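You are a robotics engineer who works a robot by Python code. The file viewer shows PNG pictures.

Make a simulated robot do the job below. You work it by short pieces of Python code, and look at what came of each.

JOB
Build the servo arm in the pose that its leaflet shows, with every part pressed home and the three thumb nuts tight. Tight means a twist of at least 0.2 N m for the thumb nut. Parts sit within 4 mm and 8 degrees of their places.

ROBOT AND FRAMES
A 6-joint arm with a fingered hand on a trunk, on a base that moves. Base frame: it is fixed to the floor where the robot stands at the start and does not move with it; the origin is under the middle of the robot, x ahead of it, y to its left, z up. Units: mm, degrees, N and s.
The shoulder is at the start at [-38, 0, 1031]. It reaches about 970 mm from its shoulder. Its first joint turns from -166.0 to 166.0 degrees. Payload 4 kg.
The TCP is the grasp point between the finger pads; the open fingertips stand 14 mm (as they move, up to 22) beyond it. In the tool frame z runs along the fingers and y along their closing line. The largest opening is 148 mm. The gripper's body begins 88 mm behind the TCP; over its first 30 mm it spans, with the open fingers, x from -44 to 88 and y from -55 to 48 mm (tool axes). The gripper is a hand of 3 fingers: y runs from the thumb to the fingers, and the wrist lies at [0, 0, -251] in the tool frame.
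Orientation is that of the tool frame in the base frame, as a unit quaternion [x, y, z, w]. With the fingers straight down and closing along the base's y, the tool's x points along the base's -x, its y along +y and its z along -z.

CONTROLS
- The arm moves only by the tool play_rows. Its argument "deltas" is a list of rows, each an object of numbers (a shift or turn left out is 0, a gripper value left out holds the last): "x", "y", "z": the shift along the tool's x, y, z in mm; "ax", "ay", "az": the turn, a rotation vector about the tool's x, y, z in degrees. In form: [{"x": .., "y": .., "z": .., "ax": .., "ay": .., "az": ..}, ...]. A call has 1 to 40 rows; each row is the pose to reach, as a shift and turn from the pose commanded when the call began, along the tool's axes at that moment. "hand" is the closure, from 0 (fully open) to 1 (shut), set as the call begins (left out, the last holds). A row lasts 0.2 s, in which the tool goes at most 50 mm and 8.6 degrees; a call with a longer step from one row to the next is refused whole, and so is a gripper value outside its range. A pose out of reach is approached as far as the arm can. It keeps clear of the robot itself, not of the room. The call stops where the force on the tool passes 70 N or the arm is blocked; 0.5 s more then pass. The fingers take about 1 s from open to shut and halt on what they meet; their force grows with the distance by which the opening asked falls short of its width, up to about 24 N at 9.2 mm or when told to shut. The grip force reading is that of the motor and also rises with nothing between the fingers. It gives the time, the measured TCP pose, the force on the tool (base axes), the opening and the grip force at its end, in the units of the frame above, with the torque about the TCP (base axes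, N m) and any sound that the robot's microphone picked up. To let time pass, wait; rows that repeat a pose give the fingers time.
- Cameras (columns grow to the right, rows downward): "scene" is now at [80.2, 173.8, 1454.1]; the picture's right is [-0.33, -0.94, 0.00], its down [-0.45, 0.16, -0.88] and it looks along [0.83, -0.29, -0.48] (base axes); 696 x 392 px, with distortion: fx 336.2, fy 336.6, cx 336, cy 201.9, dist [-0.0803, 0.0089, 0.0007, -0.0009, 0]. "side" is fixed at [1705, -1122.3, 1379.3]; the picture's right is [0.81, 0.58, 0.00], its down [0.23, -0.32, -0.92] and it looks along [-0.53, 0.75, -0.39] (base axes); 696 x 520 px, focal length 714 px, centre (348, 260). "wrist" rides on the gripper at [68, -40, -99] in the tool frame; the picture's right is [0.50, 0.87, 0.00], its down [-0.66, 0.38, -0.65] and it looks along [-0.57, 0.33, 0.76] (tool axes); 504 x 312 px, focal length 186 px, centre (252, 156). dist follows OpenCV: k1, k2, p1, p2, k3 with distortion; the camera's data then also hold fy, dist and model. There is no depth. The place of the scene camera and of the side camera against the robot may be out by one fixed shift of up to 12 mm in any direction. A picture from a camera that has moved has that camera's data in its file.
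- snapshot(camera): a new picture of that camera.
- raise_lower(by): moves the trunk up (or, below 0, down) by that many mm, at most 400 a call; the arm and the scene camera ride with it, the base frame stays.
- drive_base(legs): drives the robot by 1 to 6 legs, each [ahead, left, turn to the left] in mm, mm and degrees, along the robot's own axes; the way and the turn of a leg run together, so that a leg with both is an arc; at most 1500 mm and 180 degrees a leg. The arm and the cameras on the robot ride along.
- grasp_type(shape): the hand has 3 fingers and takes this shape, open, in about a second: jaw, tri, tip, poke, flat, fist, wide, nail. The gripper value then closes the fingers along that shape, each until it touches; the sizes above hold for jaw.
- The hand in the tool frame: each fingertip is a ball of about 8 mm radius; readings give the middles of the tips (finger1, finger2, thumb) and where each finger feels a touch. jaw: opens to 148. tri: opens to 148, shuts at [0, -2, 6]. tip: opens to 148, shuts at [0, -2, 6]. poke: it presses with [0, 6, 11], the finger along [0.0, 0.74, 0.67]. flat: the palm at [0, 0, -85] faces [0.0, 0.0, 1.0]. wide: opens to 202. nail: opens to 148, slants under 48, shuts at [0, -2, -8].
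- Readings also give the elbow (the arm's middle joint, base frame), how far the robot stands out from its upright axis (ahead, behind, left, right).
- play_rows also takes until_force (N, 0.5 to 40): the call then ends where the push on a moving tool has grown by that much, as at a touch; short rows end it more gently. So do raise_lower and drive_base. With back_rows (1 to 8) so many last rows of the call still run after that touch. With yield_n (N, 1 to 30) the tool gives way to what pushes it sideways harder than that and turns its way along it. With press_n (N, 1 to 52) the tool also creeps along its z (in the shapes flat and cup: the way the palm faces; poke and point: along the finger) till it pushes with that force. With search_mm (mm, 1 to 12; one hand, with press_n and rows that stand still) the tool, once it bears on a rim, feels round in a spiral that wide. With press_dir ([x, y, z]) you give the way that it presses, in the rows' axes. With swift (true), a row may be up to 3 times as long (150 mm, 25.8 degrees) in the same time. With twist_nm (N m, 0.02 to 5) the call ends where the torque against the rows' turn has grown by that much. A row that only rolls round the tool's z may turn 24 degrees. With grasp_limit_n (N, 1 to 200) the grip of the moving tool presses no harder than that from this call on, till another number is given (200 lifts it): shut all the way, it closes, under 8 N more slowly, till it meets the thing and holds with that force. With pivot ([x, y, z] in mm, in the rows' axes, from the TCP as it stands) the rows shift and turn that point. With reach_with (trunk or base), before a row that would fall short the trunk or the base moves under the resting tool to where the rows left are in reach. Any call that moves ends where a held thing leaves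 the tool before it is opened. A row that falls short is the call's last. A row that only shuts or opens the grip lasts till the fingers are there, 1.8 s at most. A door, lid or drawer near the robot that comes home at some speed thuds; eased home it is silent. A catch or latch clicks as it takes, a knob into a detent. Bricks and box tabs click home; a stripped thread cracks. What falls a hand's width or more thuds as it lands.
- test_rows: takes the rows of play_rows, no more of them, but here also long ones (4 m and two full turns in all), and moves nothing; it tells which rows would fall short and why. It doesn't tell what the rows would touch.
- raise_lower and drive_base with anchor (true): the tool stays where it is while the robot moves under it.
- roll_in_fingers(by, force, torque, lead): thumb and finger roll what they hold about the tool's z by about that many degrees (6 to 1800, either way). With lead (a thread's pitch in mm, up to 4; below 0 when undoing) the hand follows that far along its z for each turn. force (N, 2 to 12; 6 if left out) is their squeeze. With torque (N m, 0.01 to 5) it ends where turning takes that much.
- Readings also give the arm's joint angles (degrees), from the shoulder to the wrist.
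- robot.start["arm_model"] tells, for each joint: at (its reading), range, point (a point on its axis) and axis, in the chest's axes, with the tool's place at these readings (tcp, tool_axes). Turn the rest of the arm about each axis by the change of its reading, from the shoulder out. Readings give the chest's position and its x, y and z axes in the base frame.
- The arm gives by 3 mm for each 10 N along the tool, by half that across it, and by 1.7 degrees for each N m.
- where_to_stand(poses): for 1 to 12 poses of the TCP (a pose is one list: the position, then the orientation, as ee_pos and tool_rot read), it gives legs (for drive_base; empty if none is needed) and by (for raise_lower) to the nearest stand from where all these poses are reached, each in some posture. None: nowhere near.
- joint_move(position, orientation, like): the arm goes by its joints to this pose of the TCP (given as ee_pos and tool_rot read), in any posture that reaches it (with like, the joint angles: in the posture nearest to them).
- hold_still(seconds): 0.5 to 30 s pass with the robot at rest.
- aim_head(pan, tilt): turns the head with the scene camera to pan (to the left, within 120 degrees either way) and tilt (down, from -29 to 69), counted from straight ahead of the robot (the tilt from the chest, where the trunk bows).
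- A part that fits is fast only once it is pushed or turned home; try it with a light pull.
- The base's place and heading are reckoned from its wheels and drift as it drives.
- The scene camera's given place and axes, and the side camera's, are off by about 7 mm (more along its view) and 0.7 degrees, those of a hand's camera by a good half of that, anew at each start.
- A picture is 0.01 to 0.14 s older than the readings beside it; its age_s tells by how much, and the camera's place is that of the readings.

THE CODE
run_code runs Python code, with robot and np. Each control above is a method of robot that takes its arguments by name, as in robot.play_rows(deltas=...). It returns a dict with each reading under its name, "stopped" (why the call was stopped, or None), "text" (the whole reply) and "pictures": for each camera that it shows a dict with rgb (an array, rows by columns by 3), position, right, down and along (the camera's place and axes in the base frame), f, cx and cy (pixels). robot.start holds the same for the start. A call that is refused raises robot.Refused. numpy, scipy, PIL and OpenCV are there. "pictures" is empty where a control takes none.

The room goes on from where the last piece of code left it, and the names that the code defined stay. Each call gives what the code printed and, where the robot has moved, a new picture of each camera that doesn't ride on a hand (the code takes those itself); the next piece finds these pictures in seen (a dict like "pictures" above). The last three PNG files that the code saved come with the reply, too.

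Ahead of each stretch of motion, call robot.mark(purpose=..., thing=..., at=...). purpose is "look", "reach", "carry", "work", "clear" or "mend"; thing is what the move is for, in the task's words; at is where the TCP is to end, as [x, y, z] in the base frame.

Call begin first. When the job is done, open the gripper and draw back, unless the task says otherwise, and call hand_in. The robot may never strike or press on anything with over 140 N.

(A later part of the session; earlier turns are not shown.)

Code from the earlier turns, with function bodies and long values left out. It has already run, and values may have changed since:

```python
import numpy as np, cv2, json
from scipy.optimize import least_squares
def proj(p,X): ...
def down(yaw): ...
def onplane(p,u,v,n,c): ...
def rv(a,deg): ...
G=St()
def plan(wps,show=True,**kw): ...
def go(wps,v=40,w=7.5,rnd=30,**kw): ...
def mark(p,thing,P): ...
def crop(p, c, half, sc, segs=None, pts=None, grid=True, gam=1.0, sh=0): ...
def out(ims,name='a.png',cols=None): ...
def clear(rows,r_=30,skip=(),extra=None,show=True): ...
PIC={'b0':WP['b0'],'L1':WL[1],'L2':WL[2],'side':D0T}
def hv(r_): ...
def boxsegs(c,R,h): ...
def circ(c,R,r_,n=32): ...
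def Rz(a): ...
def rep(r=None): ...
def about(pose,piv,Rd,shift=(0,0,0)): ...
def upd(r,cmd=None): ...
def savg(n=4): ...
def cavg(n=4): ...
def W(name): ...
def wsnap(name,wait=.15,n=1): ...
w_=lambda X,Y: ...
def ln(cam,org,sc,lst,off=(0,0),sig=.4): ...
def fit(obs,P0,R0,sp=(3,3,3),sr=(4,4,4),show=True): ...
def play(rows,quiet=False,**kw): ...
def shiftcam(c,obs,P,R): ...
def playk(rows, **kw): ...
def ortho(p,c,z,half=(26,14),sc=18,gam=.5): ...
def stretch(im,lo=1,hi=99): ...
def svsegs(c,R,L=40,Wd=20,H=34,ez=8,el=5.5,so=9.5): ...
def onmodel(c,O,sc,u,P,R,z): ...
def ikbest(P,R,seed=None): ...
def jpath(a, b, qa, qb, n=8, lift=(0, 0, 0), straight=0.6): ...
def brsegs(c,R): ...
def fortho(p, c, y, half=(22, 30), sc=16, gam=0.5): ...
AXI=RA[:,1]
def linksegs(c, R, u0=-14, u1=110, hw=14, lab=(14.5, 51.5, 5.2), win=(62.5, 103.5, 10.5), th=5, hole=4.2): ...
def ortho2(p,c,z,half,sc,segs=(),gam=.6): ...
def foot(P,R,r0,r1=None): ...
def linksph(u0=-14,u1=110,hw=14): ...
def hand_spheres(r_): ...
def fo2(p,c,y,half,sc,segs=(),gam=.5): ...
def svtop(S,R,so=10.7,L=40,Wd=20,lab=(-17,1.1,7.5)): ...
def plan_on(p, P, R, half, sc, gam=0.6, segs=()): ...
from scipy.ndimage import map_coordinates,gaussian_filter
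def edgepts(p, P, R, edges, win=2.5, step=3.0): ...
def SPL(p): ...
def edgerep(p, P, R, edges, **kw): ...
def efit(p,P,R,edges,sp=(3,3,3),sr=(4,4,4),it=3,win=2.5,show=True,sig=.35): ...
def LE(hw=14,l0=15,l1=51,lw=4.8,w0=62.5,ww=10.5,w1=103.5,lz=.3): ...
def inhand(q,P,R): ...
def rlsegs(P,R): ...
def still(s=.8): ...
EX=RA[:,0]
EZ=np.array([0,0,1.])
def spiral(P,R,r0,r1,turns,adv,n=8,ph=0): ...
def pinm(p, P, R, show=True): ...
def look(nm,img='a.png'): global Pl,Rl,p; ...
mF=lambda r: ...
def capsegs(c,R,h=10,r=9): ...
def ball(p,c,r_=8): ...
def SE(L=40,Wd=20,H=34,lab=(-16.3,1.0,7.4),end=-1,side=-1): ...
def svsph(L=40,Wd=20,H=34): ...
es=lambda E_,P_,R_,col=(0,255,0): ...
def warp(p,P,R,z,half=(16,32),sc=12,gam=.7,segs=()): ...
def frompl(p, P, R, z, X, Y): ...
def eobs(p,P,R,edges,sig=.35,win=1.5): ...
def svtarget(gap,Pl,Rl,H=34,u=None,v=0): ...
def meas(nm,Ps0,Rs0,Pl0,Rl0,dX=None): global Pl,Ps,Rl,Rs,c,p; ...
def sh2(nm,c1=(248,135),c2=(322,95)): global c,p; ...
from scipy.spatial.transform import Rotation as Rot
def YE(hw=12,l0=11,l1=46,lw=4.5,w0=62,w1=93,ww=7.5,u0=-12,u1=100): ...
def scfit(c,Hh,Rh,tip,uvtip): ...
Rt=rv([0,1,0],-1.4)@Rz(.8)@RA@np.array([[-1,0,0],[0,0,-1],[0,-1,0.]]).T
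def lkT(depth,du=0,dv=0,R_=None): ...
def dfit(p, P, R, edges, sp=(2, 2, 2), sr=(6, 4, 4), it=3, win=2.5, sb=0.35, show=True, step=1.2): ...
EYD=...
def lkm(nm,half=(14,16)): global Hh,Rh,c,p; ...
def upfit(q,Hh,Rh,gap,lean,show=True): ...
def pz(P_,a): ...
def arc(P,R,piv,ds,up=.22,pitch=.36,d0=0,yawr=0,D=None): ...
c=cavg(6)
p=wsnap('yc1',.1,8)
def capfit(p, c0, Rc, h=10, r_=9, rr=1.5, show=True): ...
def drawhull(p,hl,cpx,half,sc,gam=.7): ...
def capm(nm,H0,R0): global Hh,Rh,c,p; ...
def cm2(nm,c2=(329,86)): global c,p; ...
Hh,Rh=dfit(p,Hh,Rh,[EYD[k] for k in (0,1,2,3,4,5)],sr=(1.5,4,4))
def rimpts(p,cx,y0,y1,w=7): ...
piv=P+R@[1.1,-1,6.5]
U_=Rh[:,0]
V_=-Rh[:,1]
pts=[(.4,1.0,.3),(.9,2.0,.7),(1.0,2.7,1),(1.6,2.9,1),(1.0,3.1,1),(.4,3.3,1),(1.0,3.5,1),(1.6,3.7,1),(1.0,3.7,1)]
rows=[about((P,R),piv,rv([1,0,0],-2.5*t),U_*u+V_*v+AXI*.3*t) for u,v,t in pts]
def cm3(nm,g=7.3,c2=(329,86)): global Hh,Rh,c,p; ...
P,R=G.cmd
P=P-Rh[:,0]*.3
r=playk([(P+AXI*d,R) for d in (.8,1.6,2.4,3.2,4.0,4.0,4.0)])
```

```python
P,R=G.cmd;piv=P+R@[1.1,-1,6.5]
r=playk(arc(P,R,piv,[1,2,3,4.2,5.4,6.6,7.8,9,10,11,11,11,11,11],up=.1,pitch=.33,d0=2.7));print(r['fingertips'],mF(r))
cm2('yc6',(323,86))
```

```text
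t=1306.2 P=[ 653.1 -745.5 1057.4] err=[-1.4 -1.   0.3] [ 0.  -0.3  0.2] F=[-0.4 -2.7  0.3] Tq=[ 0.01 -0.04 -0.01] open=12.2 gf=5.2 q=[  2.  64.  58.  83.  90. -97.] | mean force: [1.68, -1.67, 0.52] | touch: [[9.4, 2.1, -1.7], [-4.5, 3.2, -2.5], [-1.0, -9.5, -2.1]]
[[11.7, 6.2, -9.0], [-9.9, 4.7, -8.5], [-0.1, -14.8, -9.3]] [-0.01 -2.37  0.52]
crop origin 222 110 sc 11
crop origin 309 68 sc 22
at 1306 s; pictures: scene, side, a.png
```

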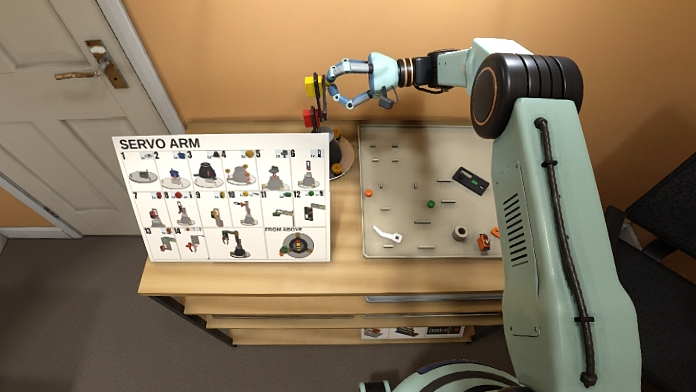

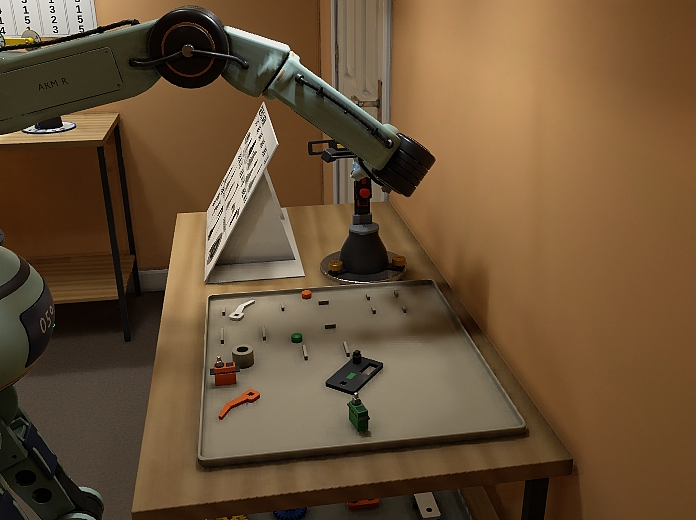

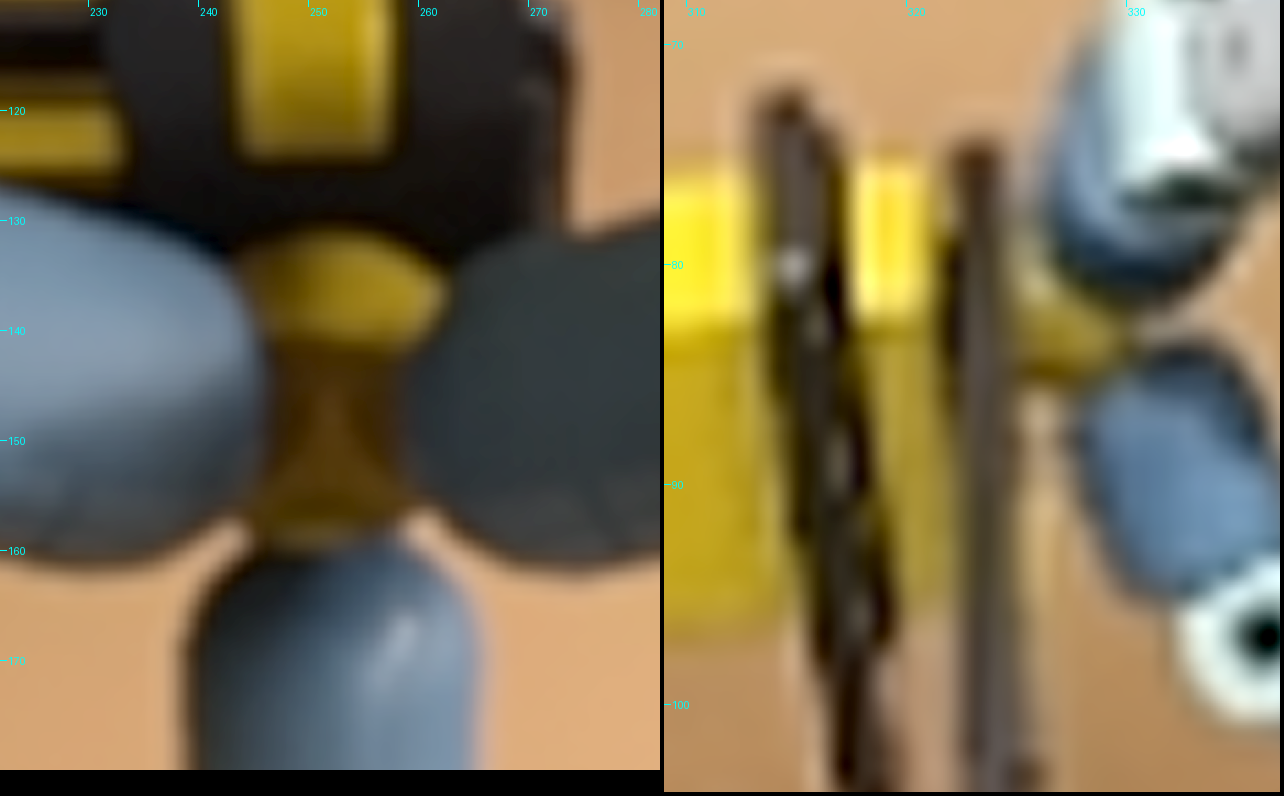

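```python
P,R=G.cmd;piv=P+R@[1.1,-1,6.5]
r=playk(arc(P,R,piv,[1,2,3,4,4,4,4,4,4],up=.03,pitch=.33));print(r['fingertips'],mF(r))
cm2('yc7',(322,86))
```

```text
t=1308.1 P=[ 653.9 -742.9 1057.2] err=[-0.5 -2.4 -0.2] [ 0.  -0.2  0.2] F=[-1.  -5.1  1.6] Tq=[-0.   -0.01 -0.01] open=12.3 gf=5.4 q=[  2.  64.  58.  82.  88. -97.] | mean force: [3.37, -3.45, 1.39] | touch: [[8.5, 1.6, -2.4], [-4.8, 2.4, -4.0], [0.4, -9.4, -2.7]]
[[11.7, 6.2, -9.0], [-9.6, 5.1, -7.9], [-0.1, -14.8, -9.3]] [-0.08 -4.82  1.39]
crop origin 222 110 sc 11
crop origin 308 68 sc 22
at 1308 s; pictures: scene, side, a.png
```

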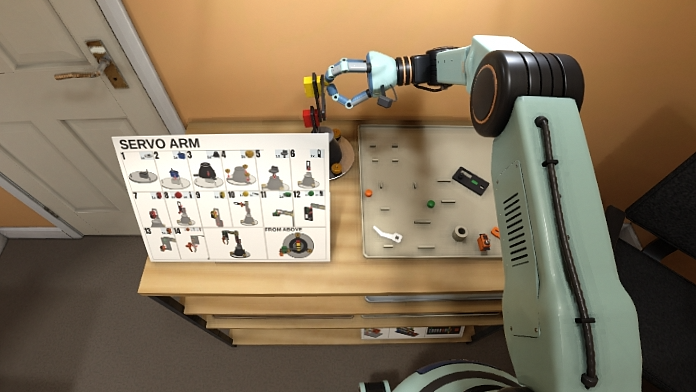

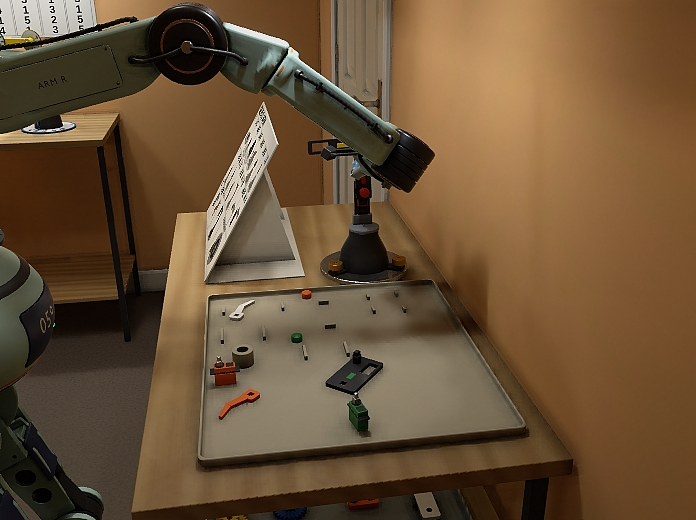

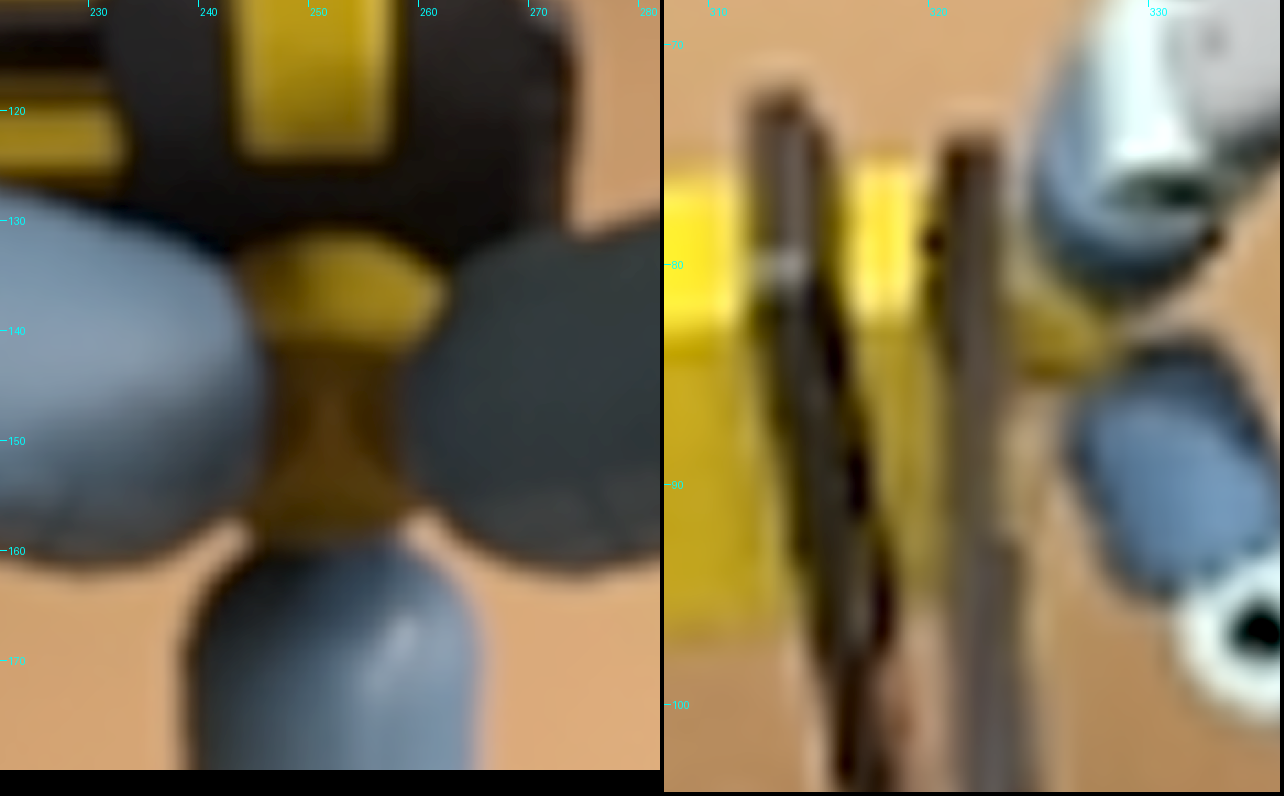

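```python
P,R=G.cmd
pts=[(0,-.3),(.5,-.5),(.6,0),(0,.5),(-.6,0),(-.4,-.5),(0,-.2),(0,0),(0,0),(0,0)]
r=playk([(P+EX*a+EZ*b-AXI*.5,R) for a,b in pts],grasp_limit_n=2.5);print(r['fingertips'],mF(r))
cm2('yc8',(322,86))
```

```text
t=1310.2 P=[ 653.4 -743.3 1057.9] err=[-1.1 -2.3  0.5] [ 0.1 -0.2  0.3] F=[ 0.1 -4.2  1.1] Tq=[-0.01  0.01  0.  ] open=13.6 gf=2.5 q=[  2.  64.  59.  82.  88. -97.] | mean force: [3.62, -2.92, 1.13] | touch: [[8.0, 3.1, -2.4], [-5.4, 3.2, -3.3], [-0.2, -10.8, -3.3]]
[[11.7, 6.2, -9.0], [-9.6, 5.1, -7.9], [-0.1, -14.8, -9.3]] [ 0.47 -4.63  1.13]
crop origin 222 110 sc 11
crop origin 308 68 sc 22
at 1310 s; pictures: scene, side, a.png
```

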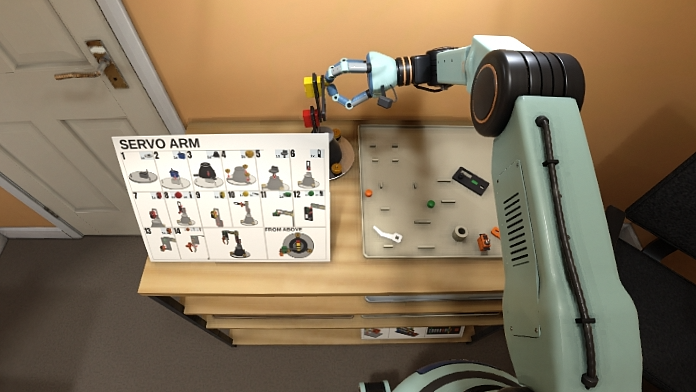

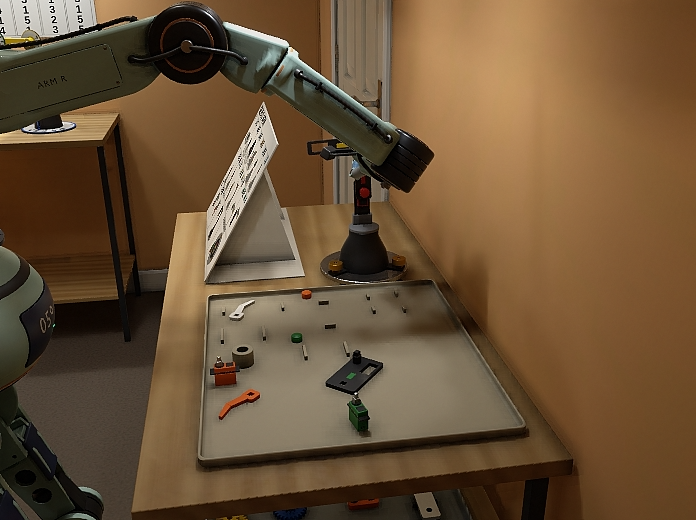

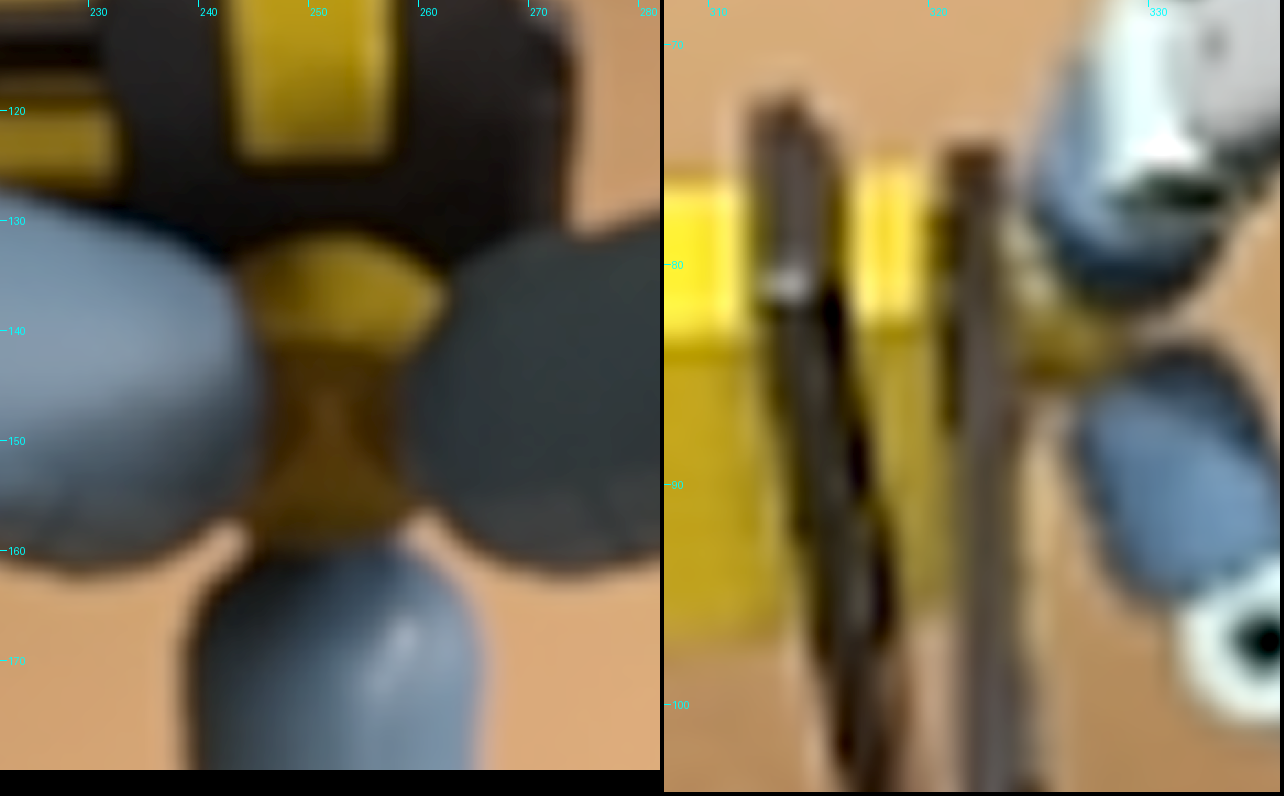

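```python
P,R=G.cmd;piv=P+R@[1.1,-1,6.5]
rows=[about((P,R),piv,rv([1,0,0],.3*d),-AXI*d+np.array([0,0,-max(0,d-4)*.12])) for d in (2,5,8,10.5,11.5)]
r=playk(rows)
P,R=G.cmd
rows=[(P-AXI*d+np.array([0,0,-.3*min(d,8)]),R) for d in (1,3,6,9,13,16)]
r=playk(rows,hand=1-25/148,grasp_limit_n=200)
cm2('yc9',(332,86))
```

```text
t=1311.5 P=[ 653.3 -753.  1057. ] err=[-1.4 -0.4  0.9] [ 0.2 -0.2  0.3] F=[ 0.4  0.2 -0.1] Tq=[-0.04 -0.02  0.03] open=13.1 gf=2.9 q=[  3.  66.  58.  84.  92. -98.] | touch: [[8.8, 3.2, -1.9], [-4.6, 3.5, -2.7], [-0.8, -9.4, -2.8]]
t=1313.1 P=[ 653.8 -769.  1053.8] err=[-1.1 -0.5  0.1] [ 0.2 -0.2  0.3] F=[ 0.4 -0.9 -0.9] Tq=[-0.01 -0.01 -0.02] open=25.4 gf=0.1 q=[  4.  66.  57.  84.  93. -98.] | heard: snap
crop origin 222 110 sc 11
crop origin 318 68 sc 22
at 1313 s; pictures: scene, side, a.png
```

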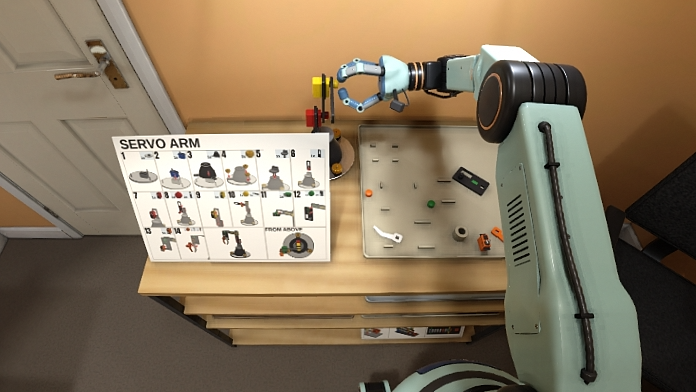

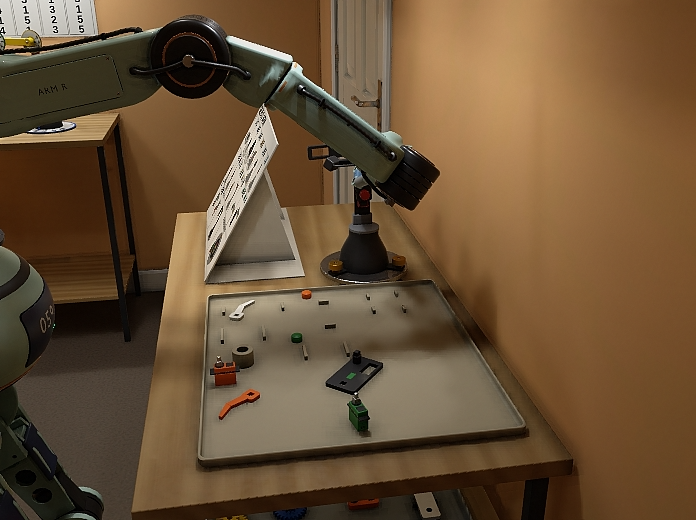

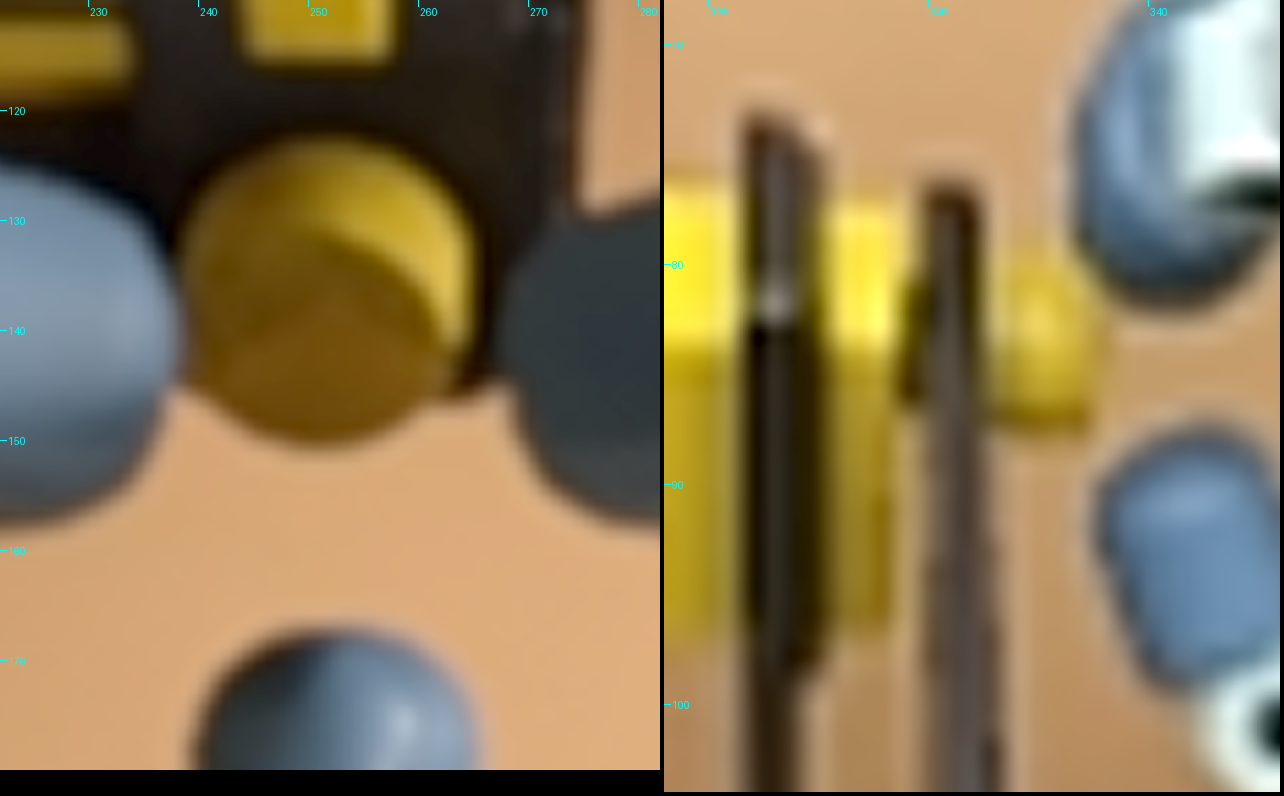

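```python
print(list(PIC.keys()))
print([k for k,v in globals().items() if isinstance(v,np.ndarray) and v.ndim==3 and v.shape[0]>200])
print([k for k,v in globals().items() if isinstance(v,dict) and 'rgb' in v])
c=cavg(16)
out([crop(c,(222,198),(115,68),7,grid=False,sh=1)],'a.png')
```

```text
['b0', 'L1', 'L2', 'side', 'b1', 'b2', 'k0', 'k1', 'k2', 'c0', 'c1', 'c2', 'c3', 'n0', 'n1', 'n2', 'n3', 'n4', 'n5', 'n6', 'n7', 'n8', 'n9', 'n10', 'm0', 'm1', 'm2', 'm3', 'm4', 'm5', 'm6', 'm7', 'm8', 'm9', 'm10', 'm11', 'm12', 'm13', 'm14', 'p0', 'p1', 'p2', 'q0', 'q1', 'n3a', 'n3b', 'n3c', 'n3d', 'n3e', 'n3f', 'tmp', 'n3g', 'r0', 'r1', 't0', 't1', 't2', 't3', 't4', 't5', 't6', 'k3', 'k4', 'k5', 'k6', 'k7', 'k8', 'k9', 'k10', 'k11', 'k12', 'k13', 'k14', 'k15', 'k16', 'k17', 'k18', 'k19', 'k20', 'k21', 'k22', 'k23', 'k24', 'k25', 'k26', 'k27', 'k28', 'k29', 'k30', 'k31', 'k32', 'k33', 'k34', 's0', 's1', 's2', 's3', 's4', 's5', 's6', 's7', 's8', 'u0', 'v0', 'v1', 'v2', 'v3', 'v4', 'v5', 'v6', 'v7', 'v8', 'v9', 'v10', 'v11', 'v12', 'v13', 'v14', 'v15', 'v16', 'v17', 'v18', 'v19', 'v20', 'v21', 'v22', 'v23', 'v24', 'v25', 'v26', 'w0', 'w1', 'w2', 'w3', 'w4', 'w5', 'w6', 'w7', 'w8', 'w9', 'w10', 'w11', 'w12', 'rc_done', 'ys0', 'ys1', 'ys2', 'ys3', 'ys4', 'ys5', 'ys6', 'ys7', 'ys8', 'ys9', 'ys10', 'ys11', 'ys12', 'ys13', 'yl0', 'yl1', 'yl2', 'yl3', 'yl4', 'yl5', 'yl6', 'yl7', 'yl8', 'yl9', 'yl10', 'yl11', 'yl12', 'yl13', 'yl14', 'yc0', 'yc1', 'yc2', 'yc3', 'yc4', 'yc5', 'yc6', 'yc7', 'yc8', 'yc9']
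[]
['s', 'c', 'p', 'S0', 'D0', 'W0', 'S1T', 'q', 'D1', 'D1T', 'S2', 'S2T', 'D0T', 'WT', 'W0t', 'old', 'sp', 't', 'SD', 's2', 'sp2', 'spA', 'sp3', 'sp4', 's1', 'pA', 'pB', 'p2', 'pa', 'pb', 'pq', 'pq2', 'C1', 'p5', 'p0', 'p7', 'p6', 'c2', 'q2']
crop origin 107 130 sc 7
at 1313 s; pictures: a.png
```

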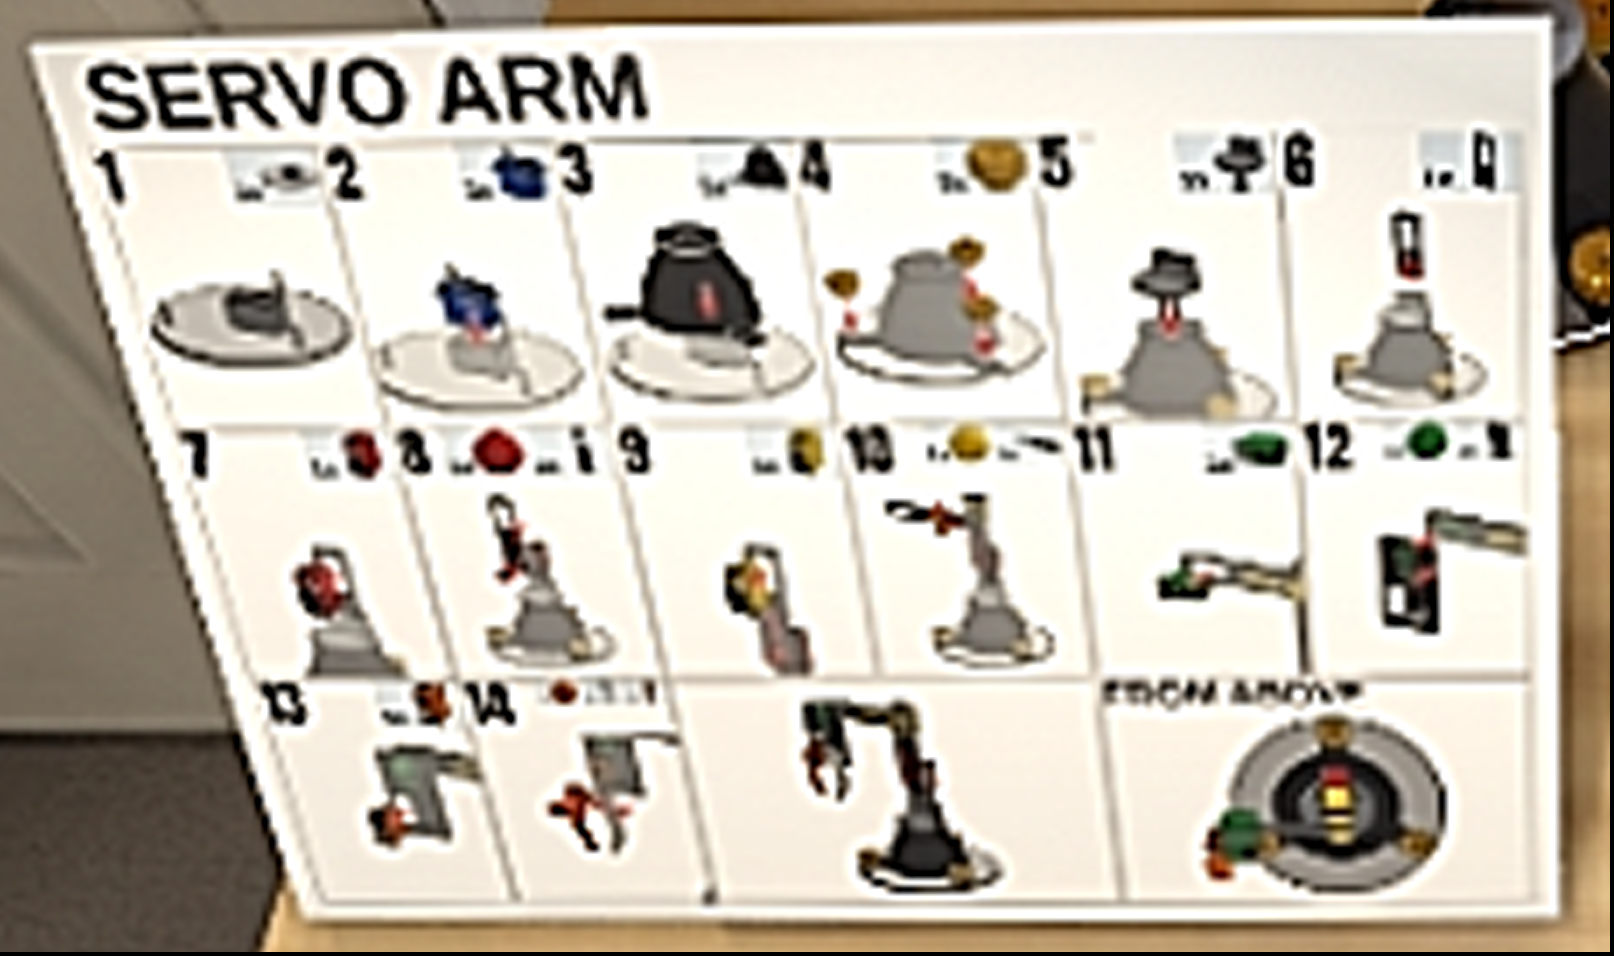

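```python
out([crop(W(k),(252,156),(251,155),3,grid=False,sh=1) for k in ('L1','L2')],'a.png',cols=1)
for k in ('D0','D1','S2','C1','S0','old'):
    v=globals()[k];print(k,v['rgb'].shape,np.round(v['position']))
```

```text
Traceback (most recent call last):
  File "code311", line 1, in <module>
    out([crop(W(k),(252,156),(251,155),3,grid=False,sh=1) for k in ('L1','L2')],'a.png',cols=1)
              ~^^^
  File "code114", line 8, in W
    def W(name): return adj(fixcam(PIC[name]),CAL.w)
                            ~~~~~~^^^^^^^^^^^
  File "code114", line 7, in fixcam
    q=dict(q);q['rep']=q['position'];q['position']=q['P']+q['R']@MNT;q['right'],q['down'],q['along']=(q['R']@MNR).T;return q
                                                   ~^^^^^
KeyError: 'P'
at 1313 s; pictures: none, as the robot has not moved
```

```python
out([crop(PIC[k],(252,156),(251,155),3,grid=False,sh=1) for k in ('L1','L2')],'a.png',cols=1)
for k in ('D0','D1','S2','C1','S0','old'):
    v=globals()[k];print(k,v['rgb'].shape,np.round(v['position']))
```

```text
crop origin 1 1 sc 3
crop origin 1 1 sc 3
D0 (520, 696, 3) [ 1705. -1122.  1379.]
D1 (520, 696, 3) [ 1705. -1122.  1379.]
S2 (392, 696, 3) [ 464. -369. 1536.]
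C1 (392, 696, 3) [  58. -754. 1536.]
S0 (392, 696, 3) [  80.  174. 1454.]
old (312, 504, 3) [ 690. -955.  976.]
at 1313 s; pictures: a.png
```

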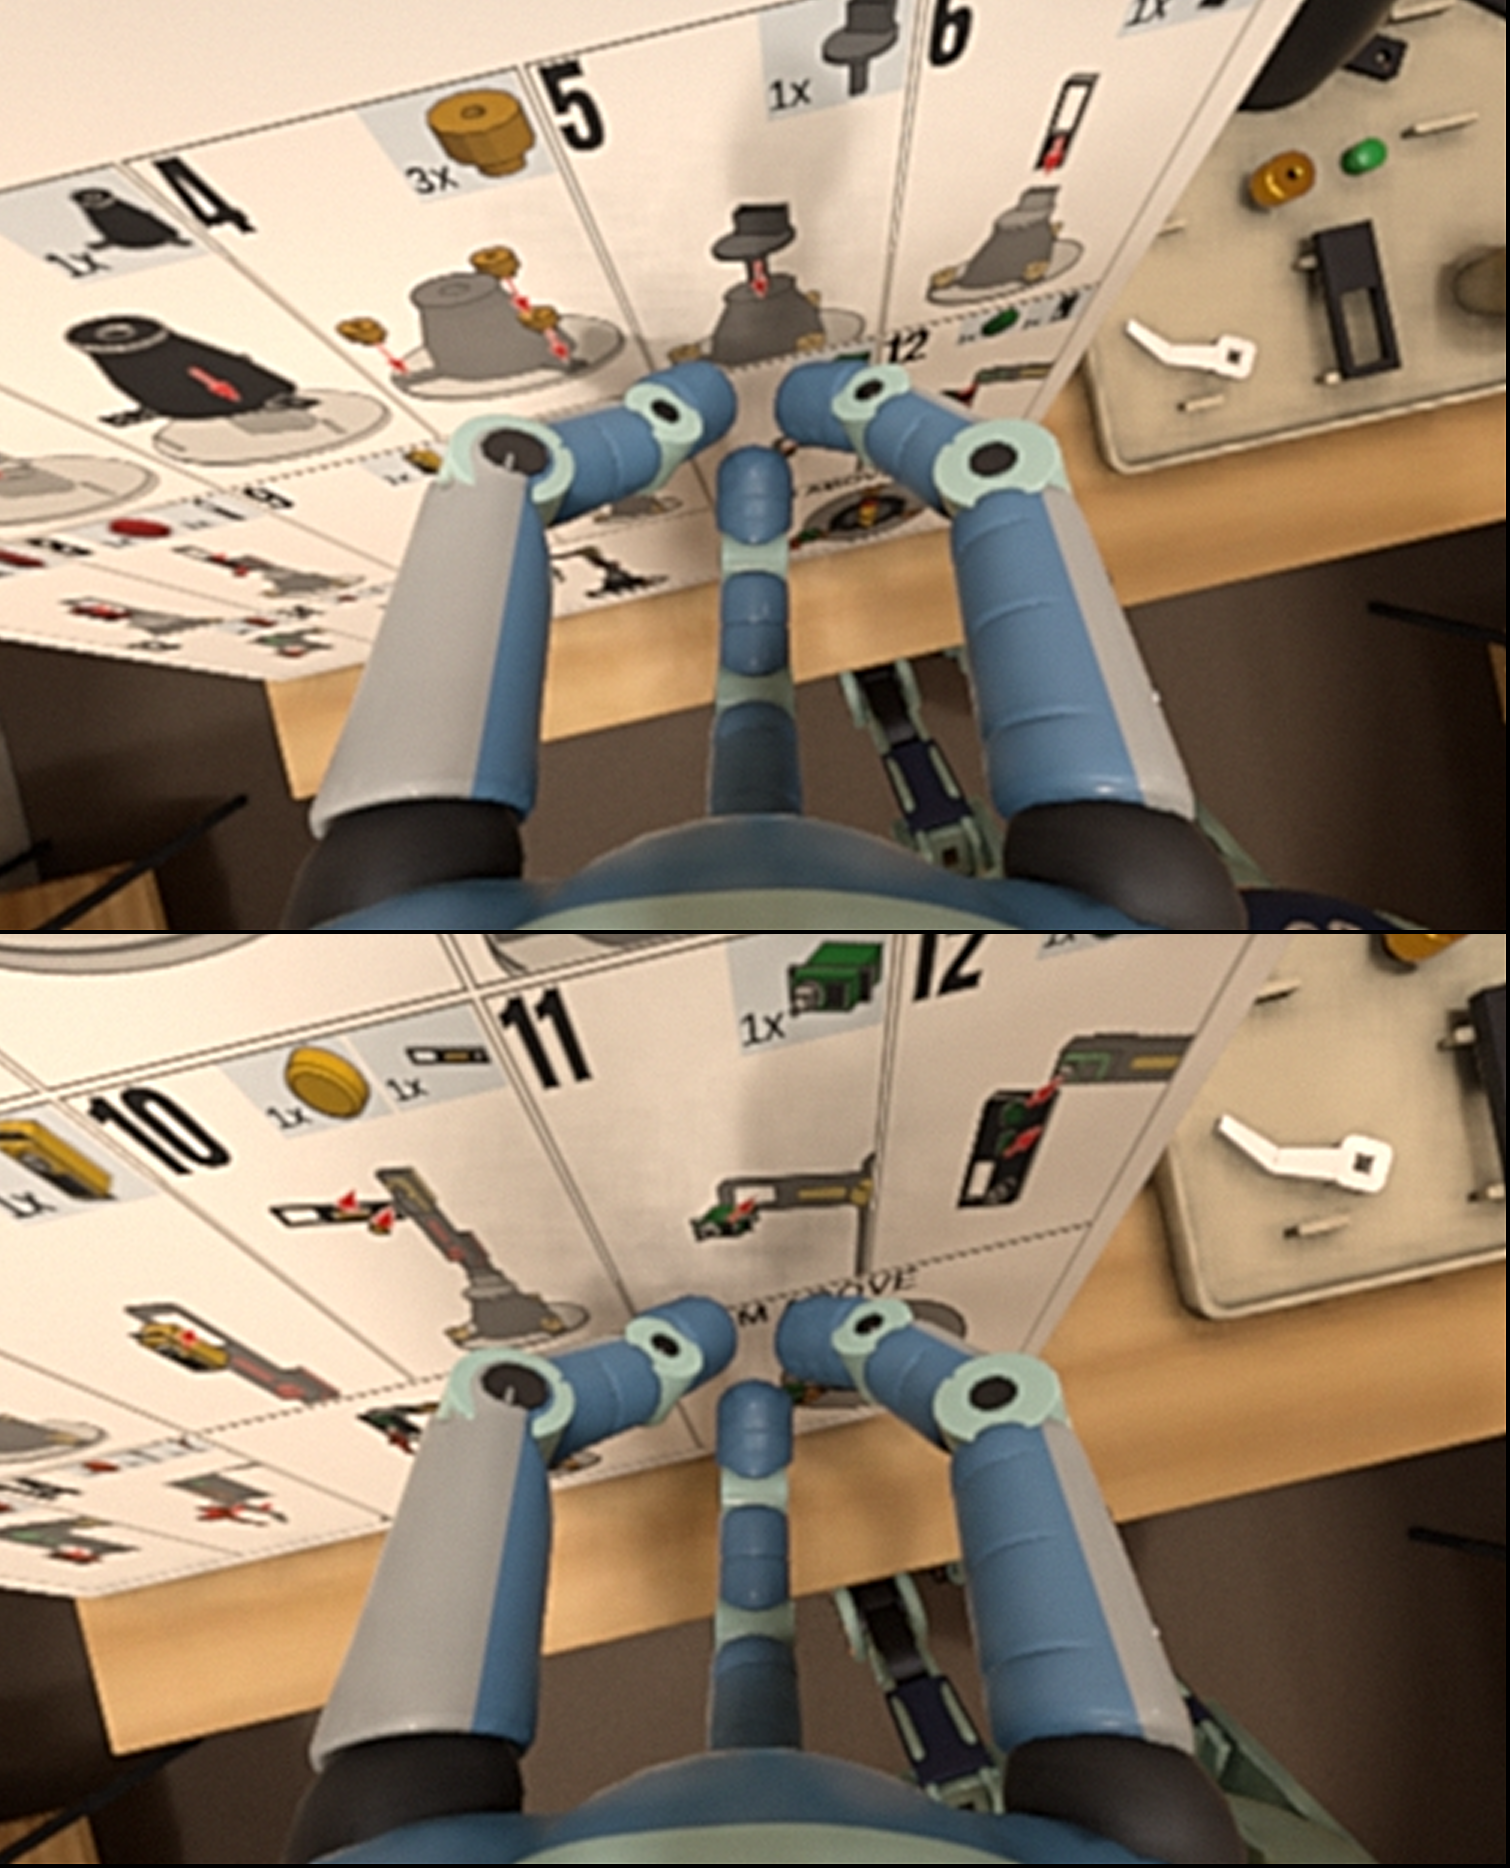

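```python
Cg=np.array([538.5,-1238,833.]);Rk=down(10)
mark('clear','yellow cap',G.P-AXI*45)
a=(G.cmd[0]-AXI*45,G.cmd[1]);b=(Cg+Rk[:,1]*5+[0,0,58],Rk)
wps=[a]+jpath(a,b,ikbest(*a),ikbest(*b),8,lift=(0,0,15))
rows,e=plan(wps,False,v=45,w=8,rnd=20);clear(rows,21)
mark('reach','green servo',Cg+Rk[:,1]*5)
r=go(wps,v=45,w=8,rnd=20)
r=robot.grasp_type(shape='tip');G.shape='tip';upd(r);rep()
p=wsnap('gs0',.1,10);s=savg(8)
out([ortho2(p,Cg,833,(20,28),14,gam=.7),crop(p,(252,115),(45,45),8,gam=.7),crop(s,(358,412),(22,25),14,gam=.7)],'a.png')
```

```text
n 15 maxerr 0.01 qmin [  6.  51.  56.   3.  48. -97.] qmax [ 26.  67.  77.  83.  94. -39.] end [ 26.  51.  77.   3.  48. -39.] maxstep [3. 2. 2. 7. 6. 5.]
{'gsv': (41.3, 14, 20), 'rl': (59.7, 0, 9), 'ys': (50.3, 0, 9), 'yl': (37.3, 0, 9)}
t=1316.6 P=[  544.7 -1236.8   889.6] err=[ 1.2  0.4 -1.4] [ 0.2 -0.4  0.1] F=[ 0.4  0.2 -0.1] Tq=[-0.04 -0.04 -0.03] open=25.3 gf=0.1 q=[ 26.  51.  77.   3.  48. -39.]
t=1317.5 P=[  544.9 -1236.5   889.4] err=[0. 0. 0.] [0. 0. 0.] F=[0.1 0.7 0.6] Tq=[ 0.01  0.02 -0.01] open=139.6 gf=0.0 q=[ 26.  51.  77.   3.  48. -39.]
crop origin 207 70 sc 8
crop origin 336 387 sc 14
at 1318 s; pictures: scene, side, a.png
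```

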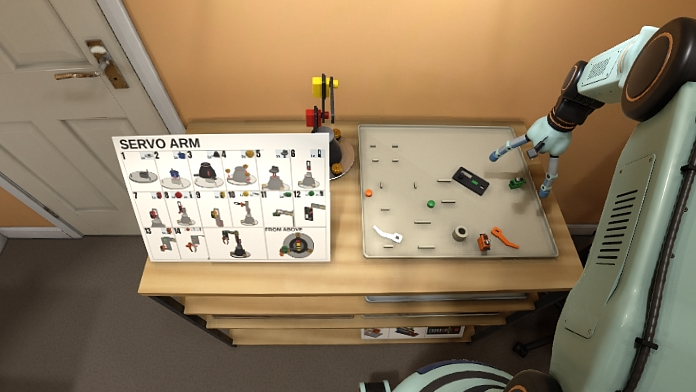

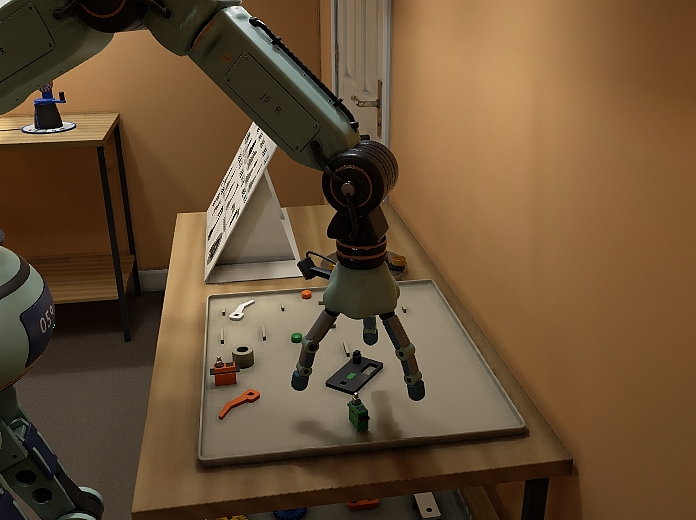

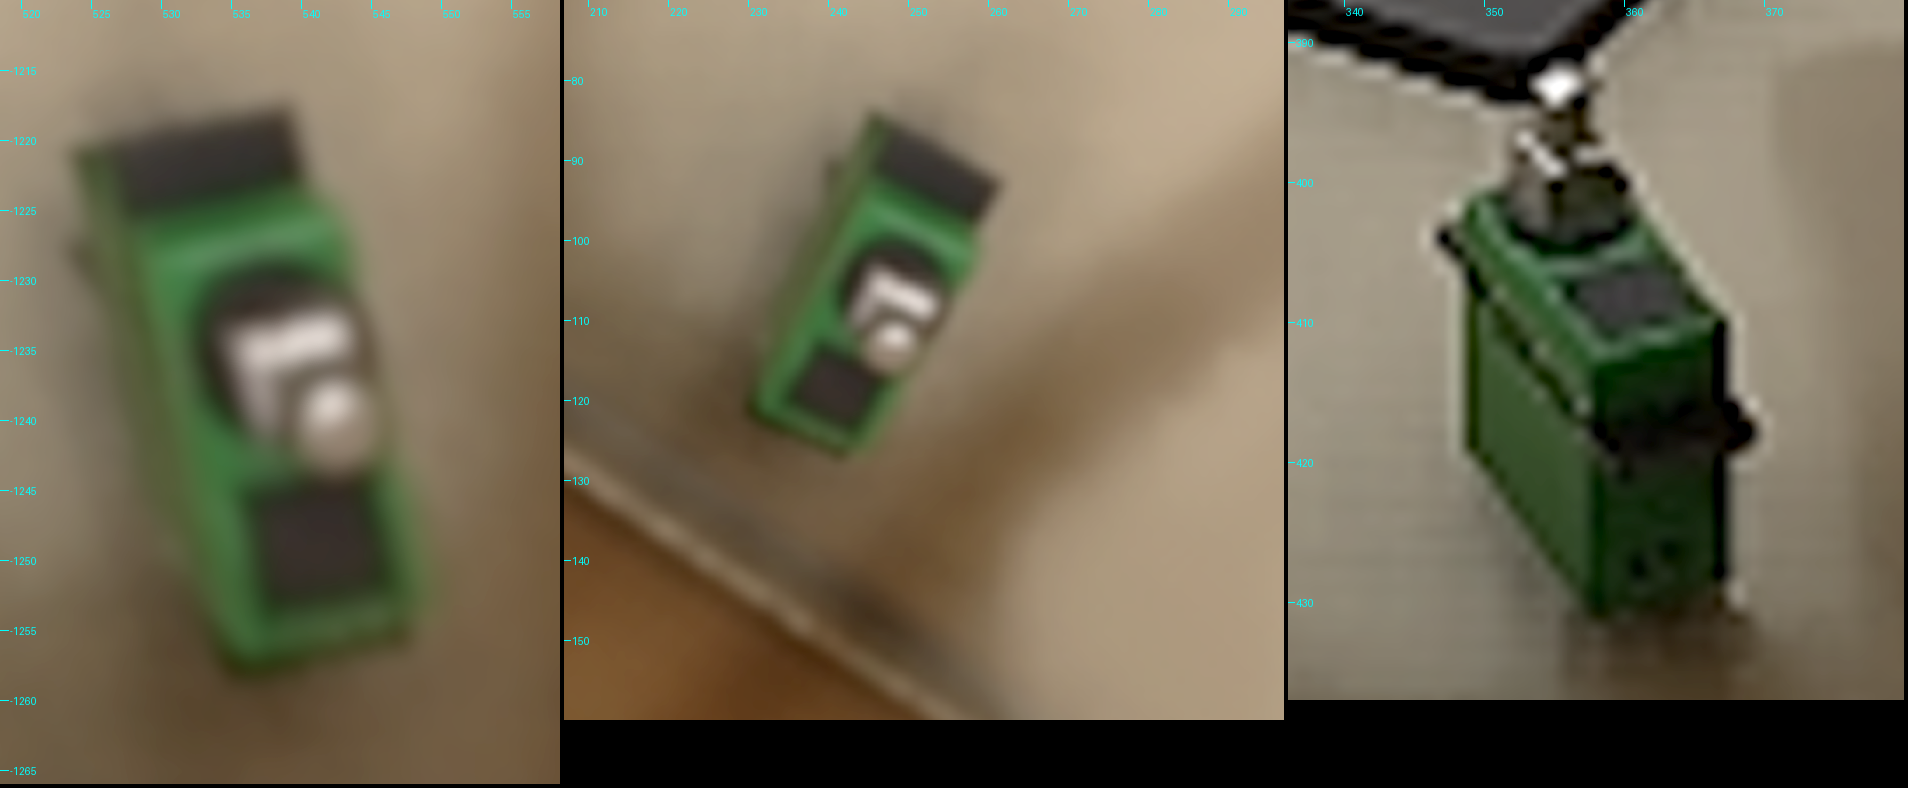

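```python
Rg_=Rz(101.7);ims=[]
Lg,Wg,Hg=29,14,29
cg=np.array([538.7,-1240.4,804.8+Hg])
def gsegs(c_,R_,L=29,Wd=14,H=29,ez=7.5,el=5,so=7): return boxsegs(c_-R_[:,2]*H/2,R_,[L/2,Wd/2,H/2])+boxsegs(c_-R_[:,2]*(ez+1.2),R_,[L/2+el,Wd/2-.5,1.2])[:2]+[circ(c_+R_@[so,0,0],R_,6),circ(c_+R_@[so,0,14],R_,3)]
off=proj(s,cg)[0]-np.array([357.8,406.3]);print(off)
s2=dict(s);s2['cx']=s['cx']-off[0];s2['cy']=s['cy']-off[1]
out([crop(p,(246,105),(22,26),16,gam=.7,segs=gsegs(cg,Rg_)),crop(s2,(358,412),(18,24),17,gam=.7,segs=gsegs(cg,Rg_))],'a.png')
out([plan_on(p,cg,Rg_,(14,26),16,1.0)],'b.png')
```

```text
[-1.96 -0.55]
crop origin 224 79 sc 16
crop origin 340 388 sc 17
at 1318 s; pictures: a.png, b.png
```

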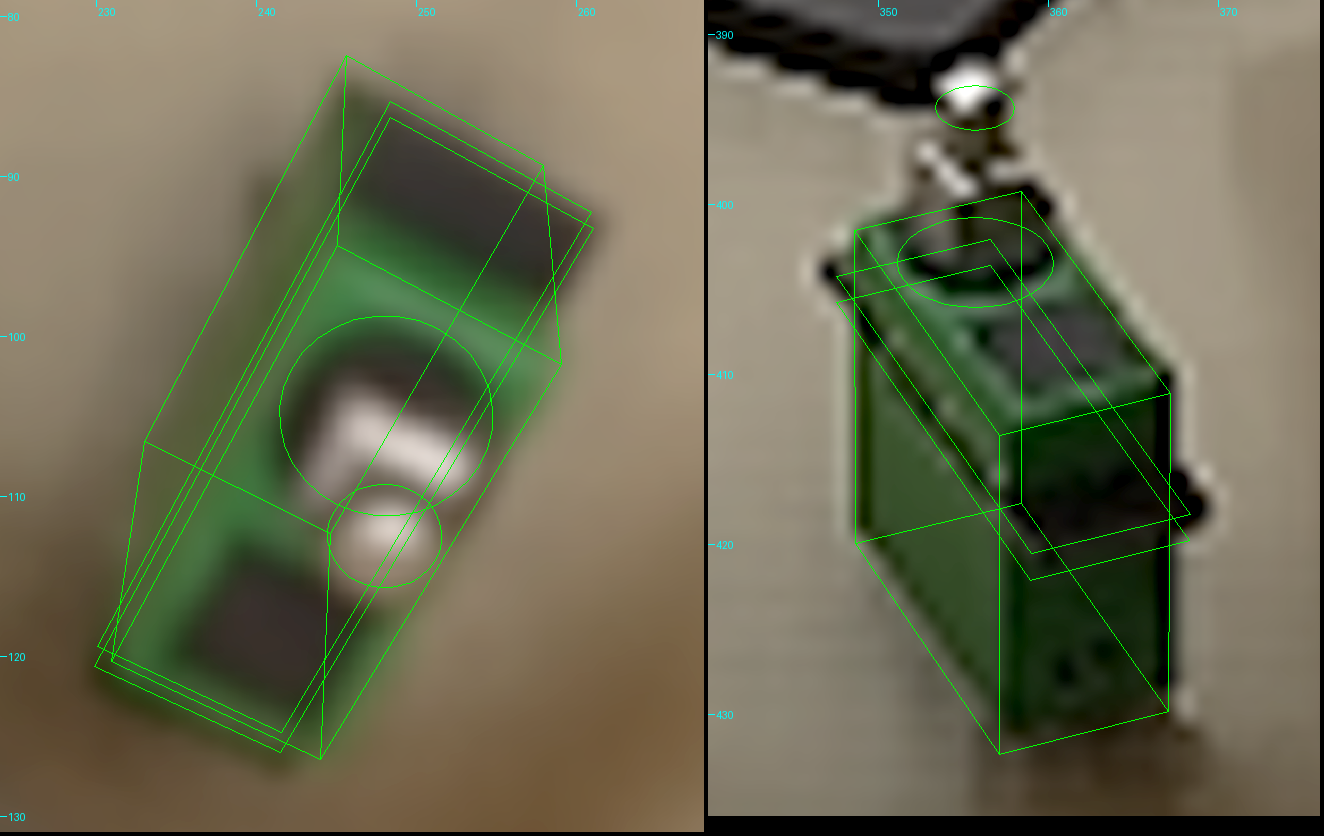

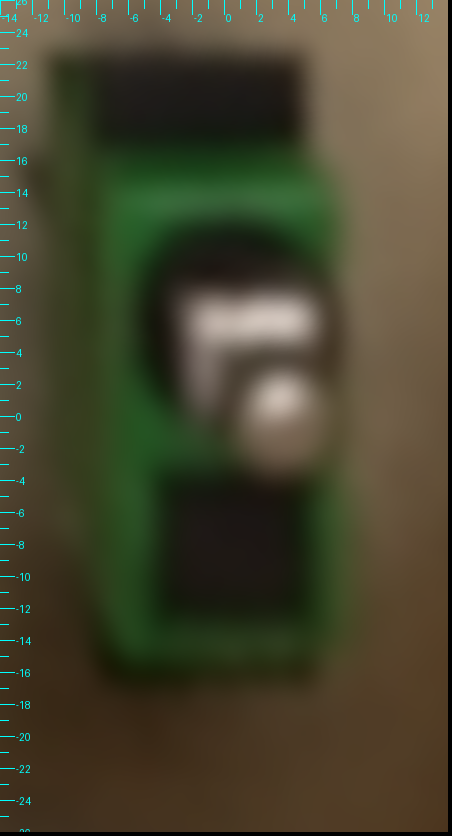

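```python
cg=np.array([539.1,-1240.6,833.6]);Rg_=Rz(101.4);Rk=down(11.4);Pg=cg+Rk[:,1]*5.5+[0,0,2.0]
r=go([(Pg+[0,0,40],Rk),(Pg+[0,0,19],Rk)],v=7,rnd=5,hand=hv(24));print(r['fingertips'])
r=go([(Pg+[0,0,10],Rk),(Pg,Rk)],v=5,rnd=3,hand=hv(27));print(r['fingertips'])
p=wsnap('gs1',.1,10)
sg=[ball(p,p['P']+p['R']@t) for t in np.array(r['fingertips'])]
out([crop(p,(250,140),(55,50),8,gam=.7,segs=gsegs(cg,Rg_)+sg),plan_on(p,cg,Rg_,(14,26),15,.8)],'a.png')
```

```text
t=1319.5 P=[  544.3 -1239.    855.3] err=[-0.2  0.6  0.7] [-0.1  0.1 -0.1] F=[-0.9  0.4  0.4] Tq=[ 0.01  0.01 -0.03] open=46.9 gf=0.1 q=[ 26.  55.  75.   3.  45. -40.]
[[22.7, 12.8, 6.0], [-22.7, 13.9, 6.2], [0.1, -36.0, 5.8]]
t=1320.9 P=[  542.8 -1240.2   835.5] err=[-1.7 -0.6 -0.1] [-0.1  0.1 -0.1] F=[ 0.7 -1.4 -0.1] Tq=[0.01 0.01 0.02] open=38.6 gf=0.1 q=[ 26.  57.  75.   3.  44. -40.]
[[22.7, 12.8, 6.0], [-23.3, 13.1, 6.2], [0.1, -27.6, 6.8]]
crop origin 195 90 sc 8
at 1321 s; pictures: scene, side, a.png
```

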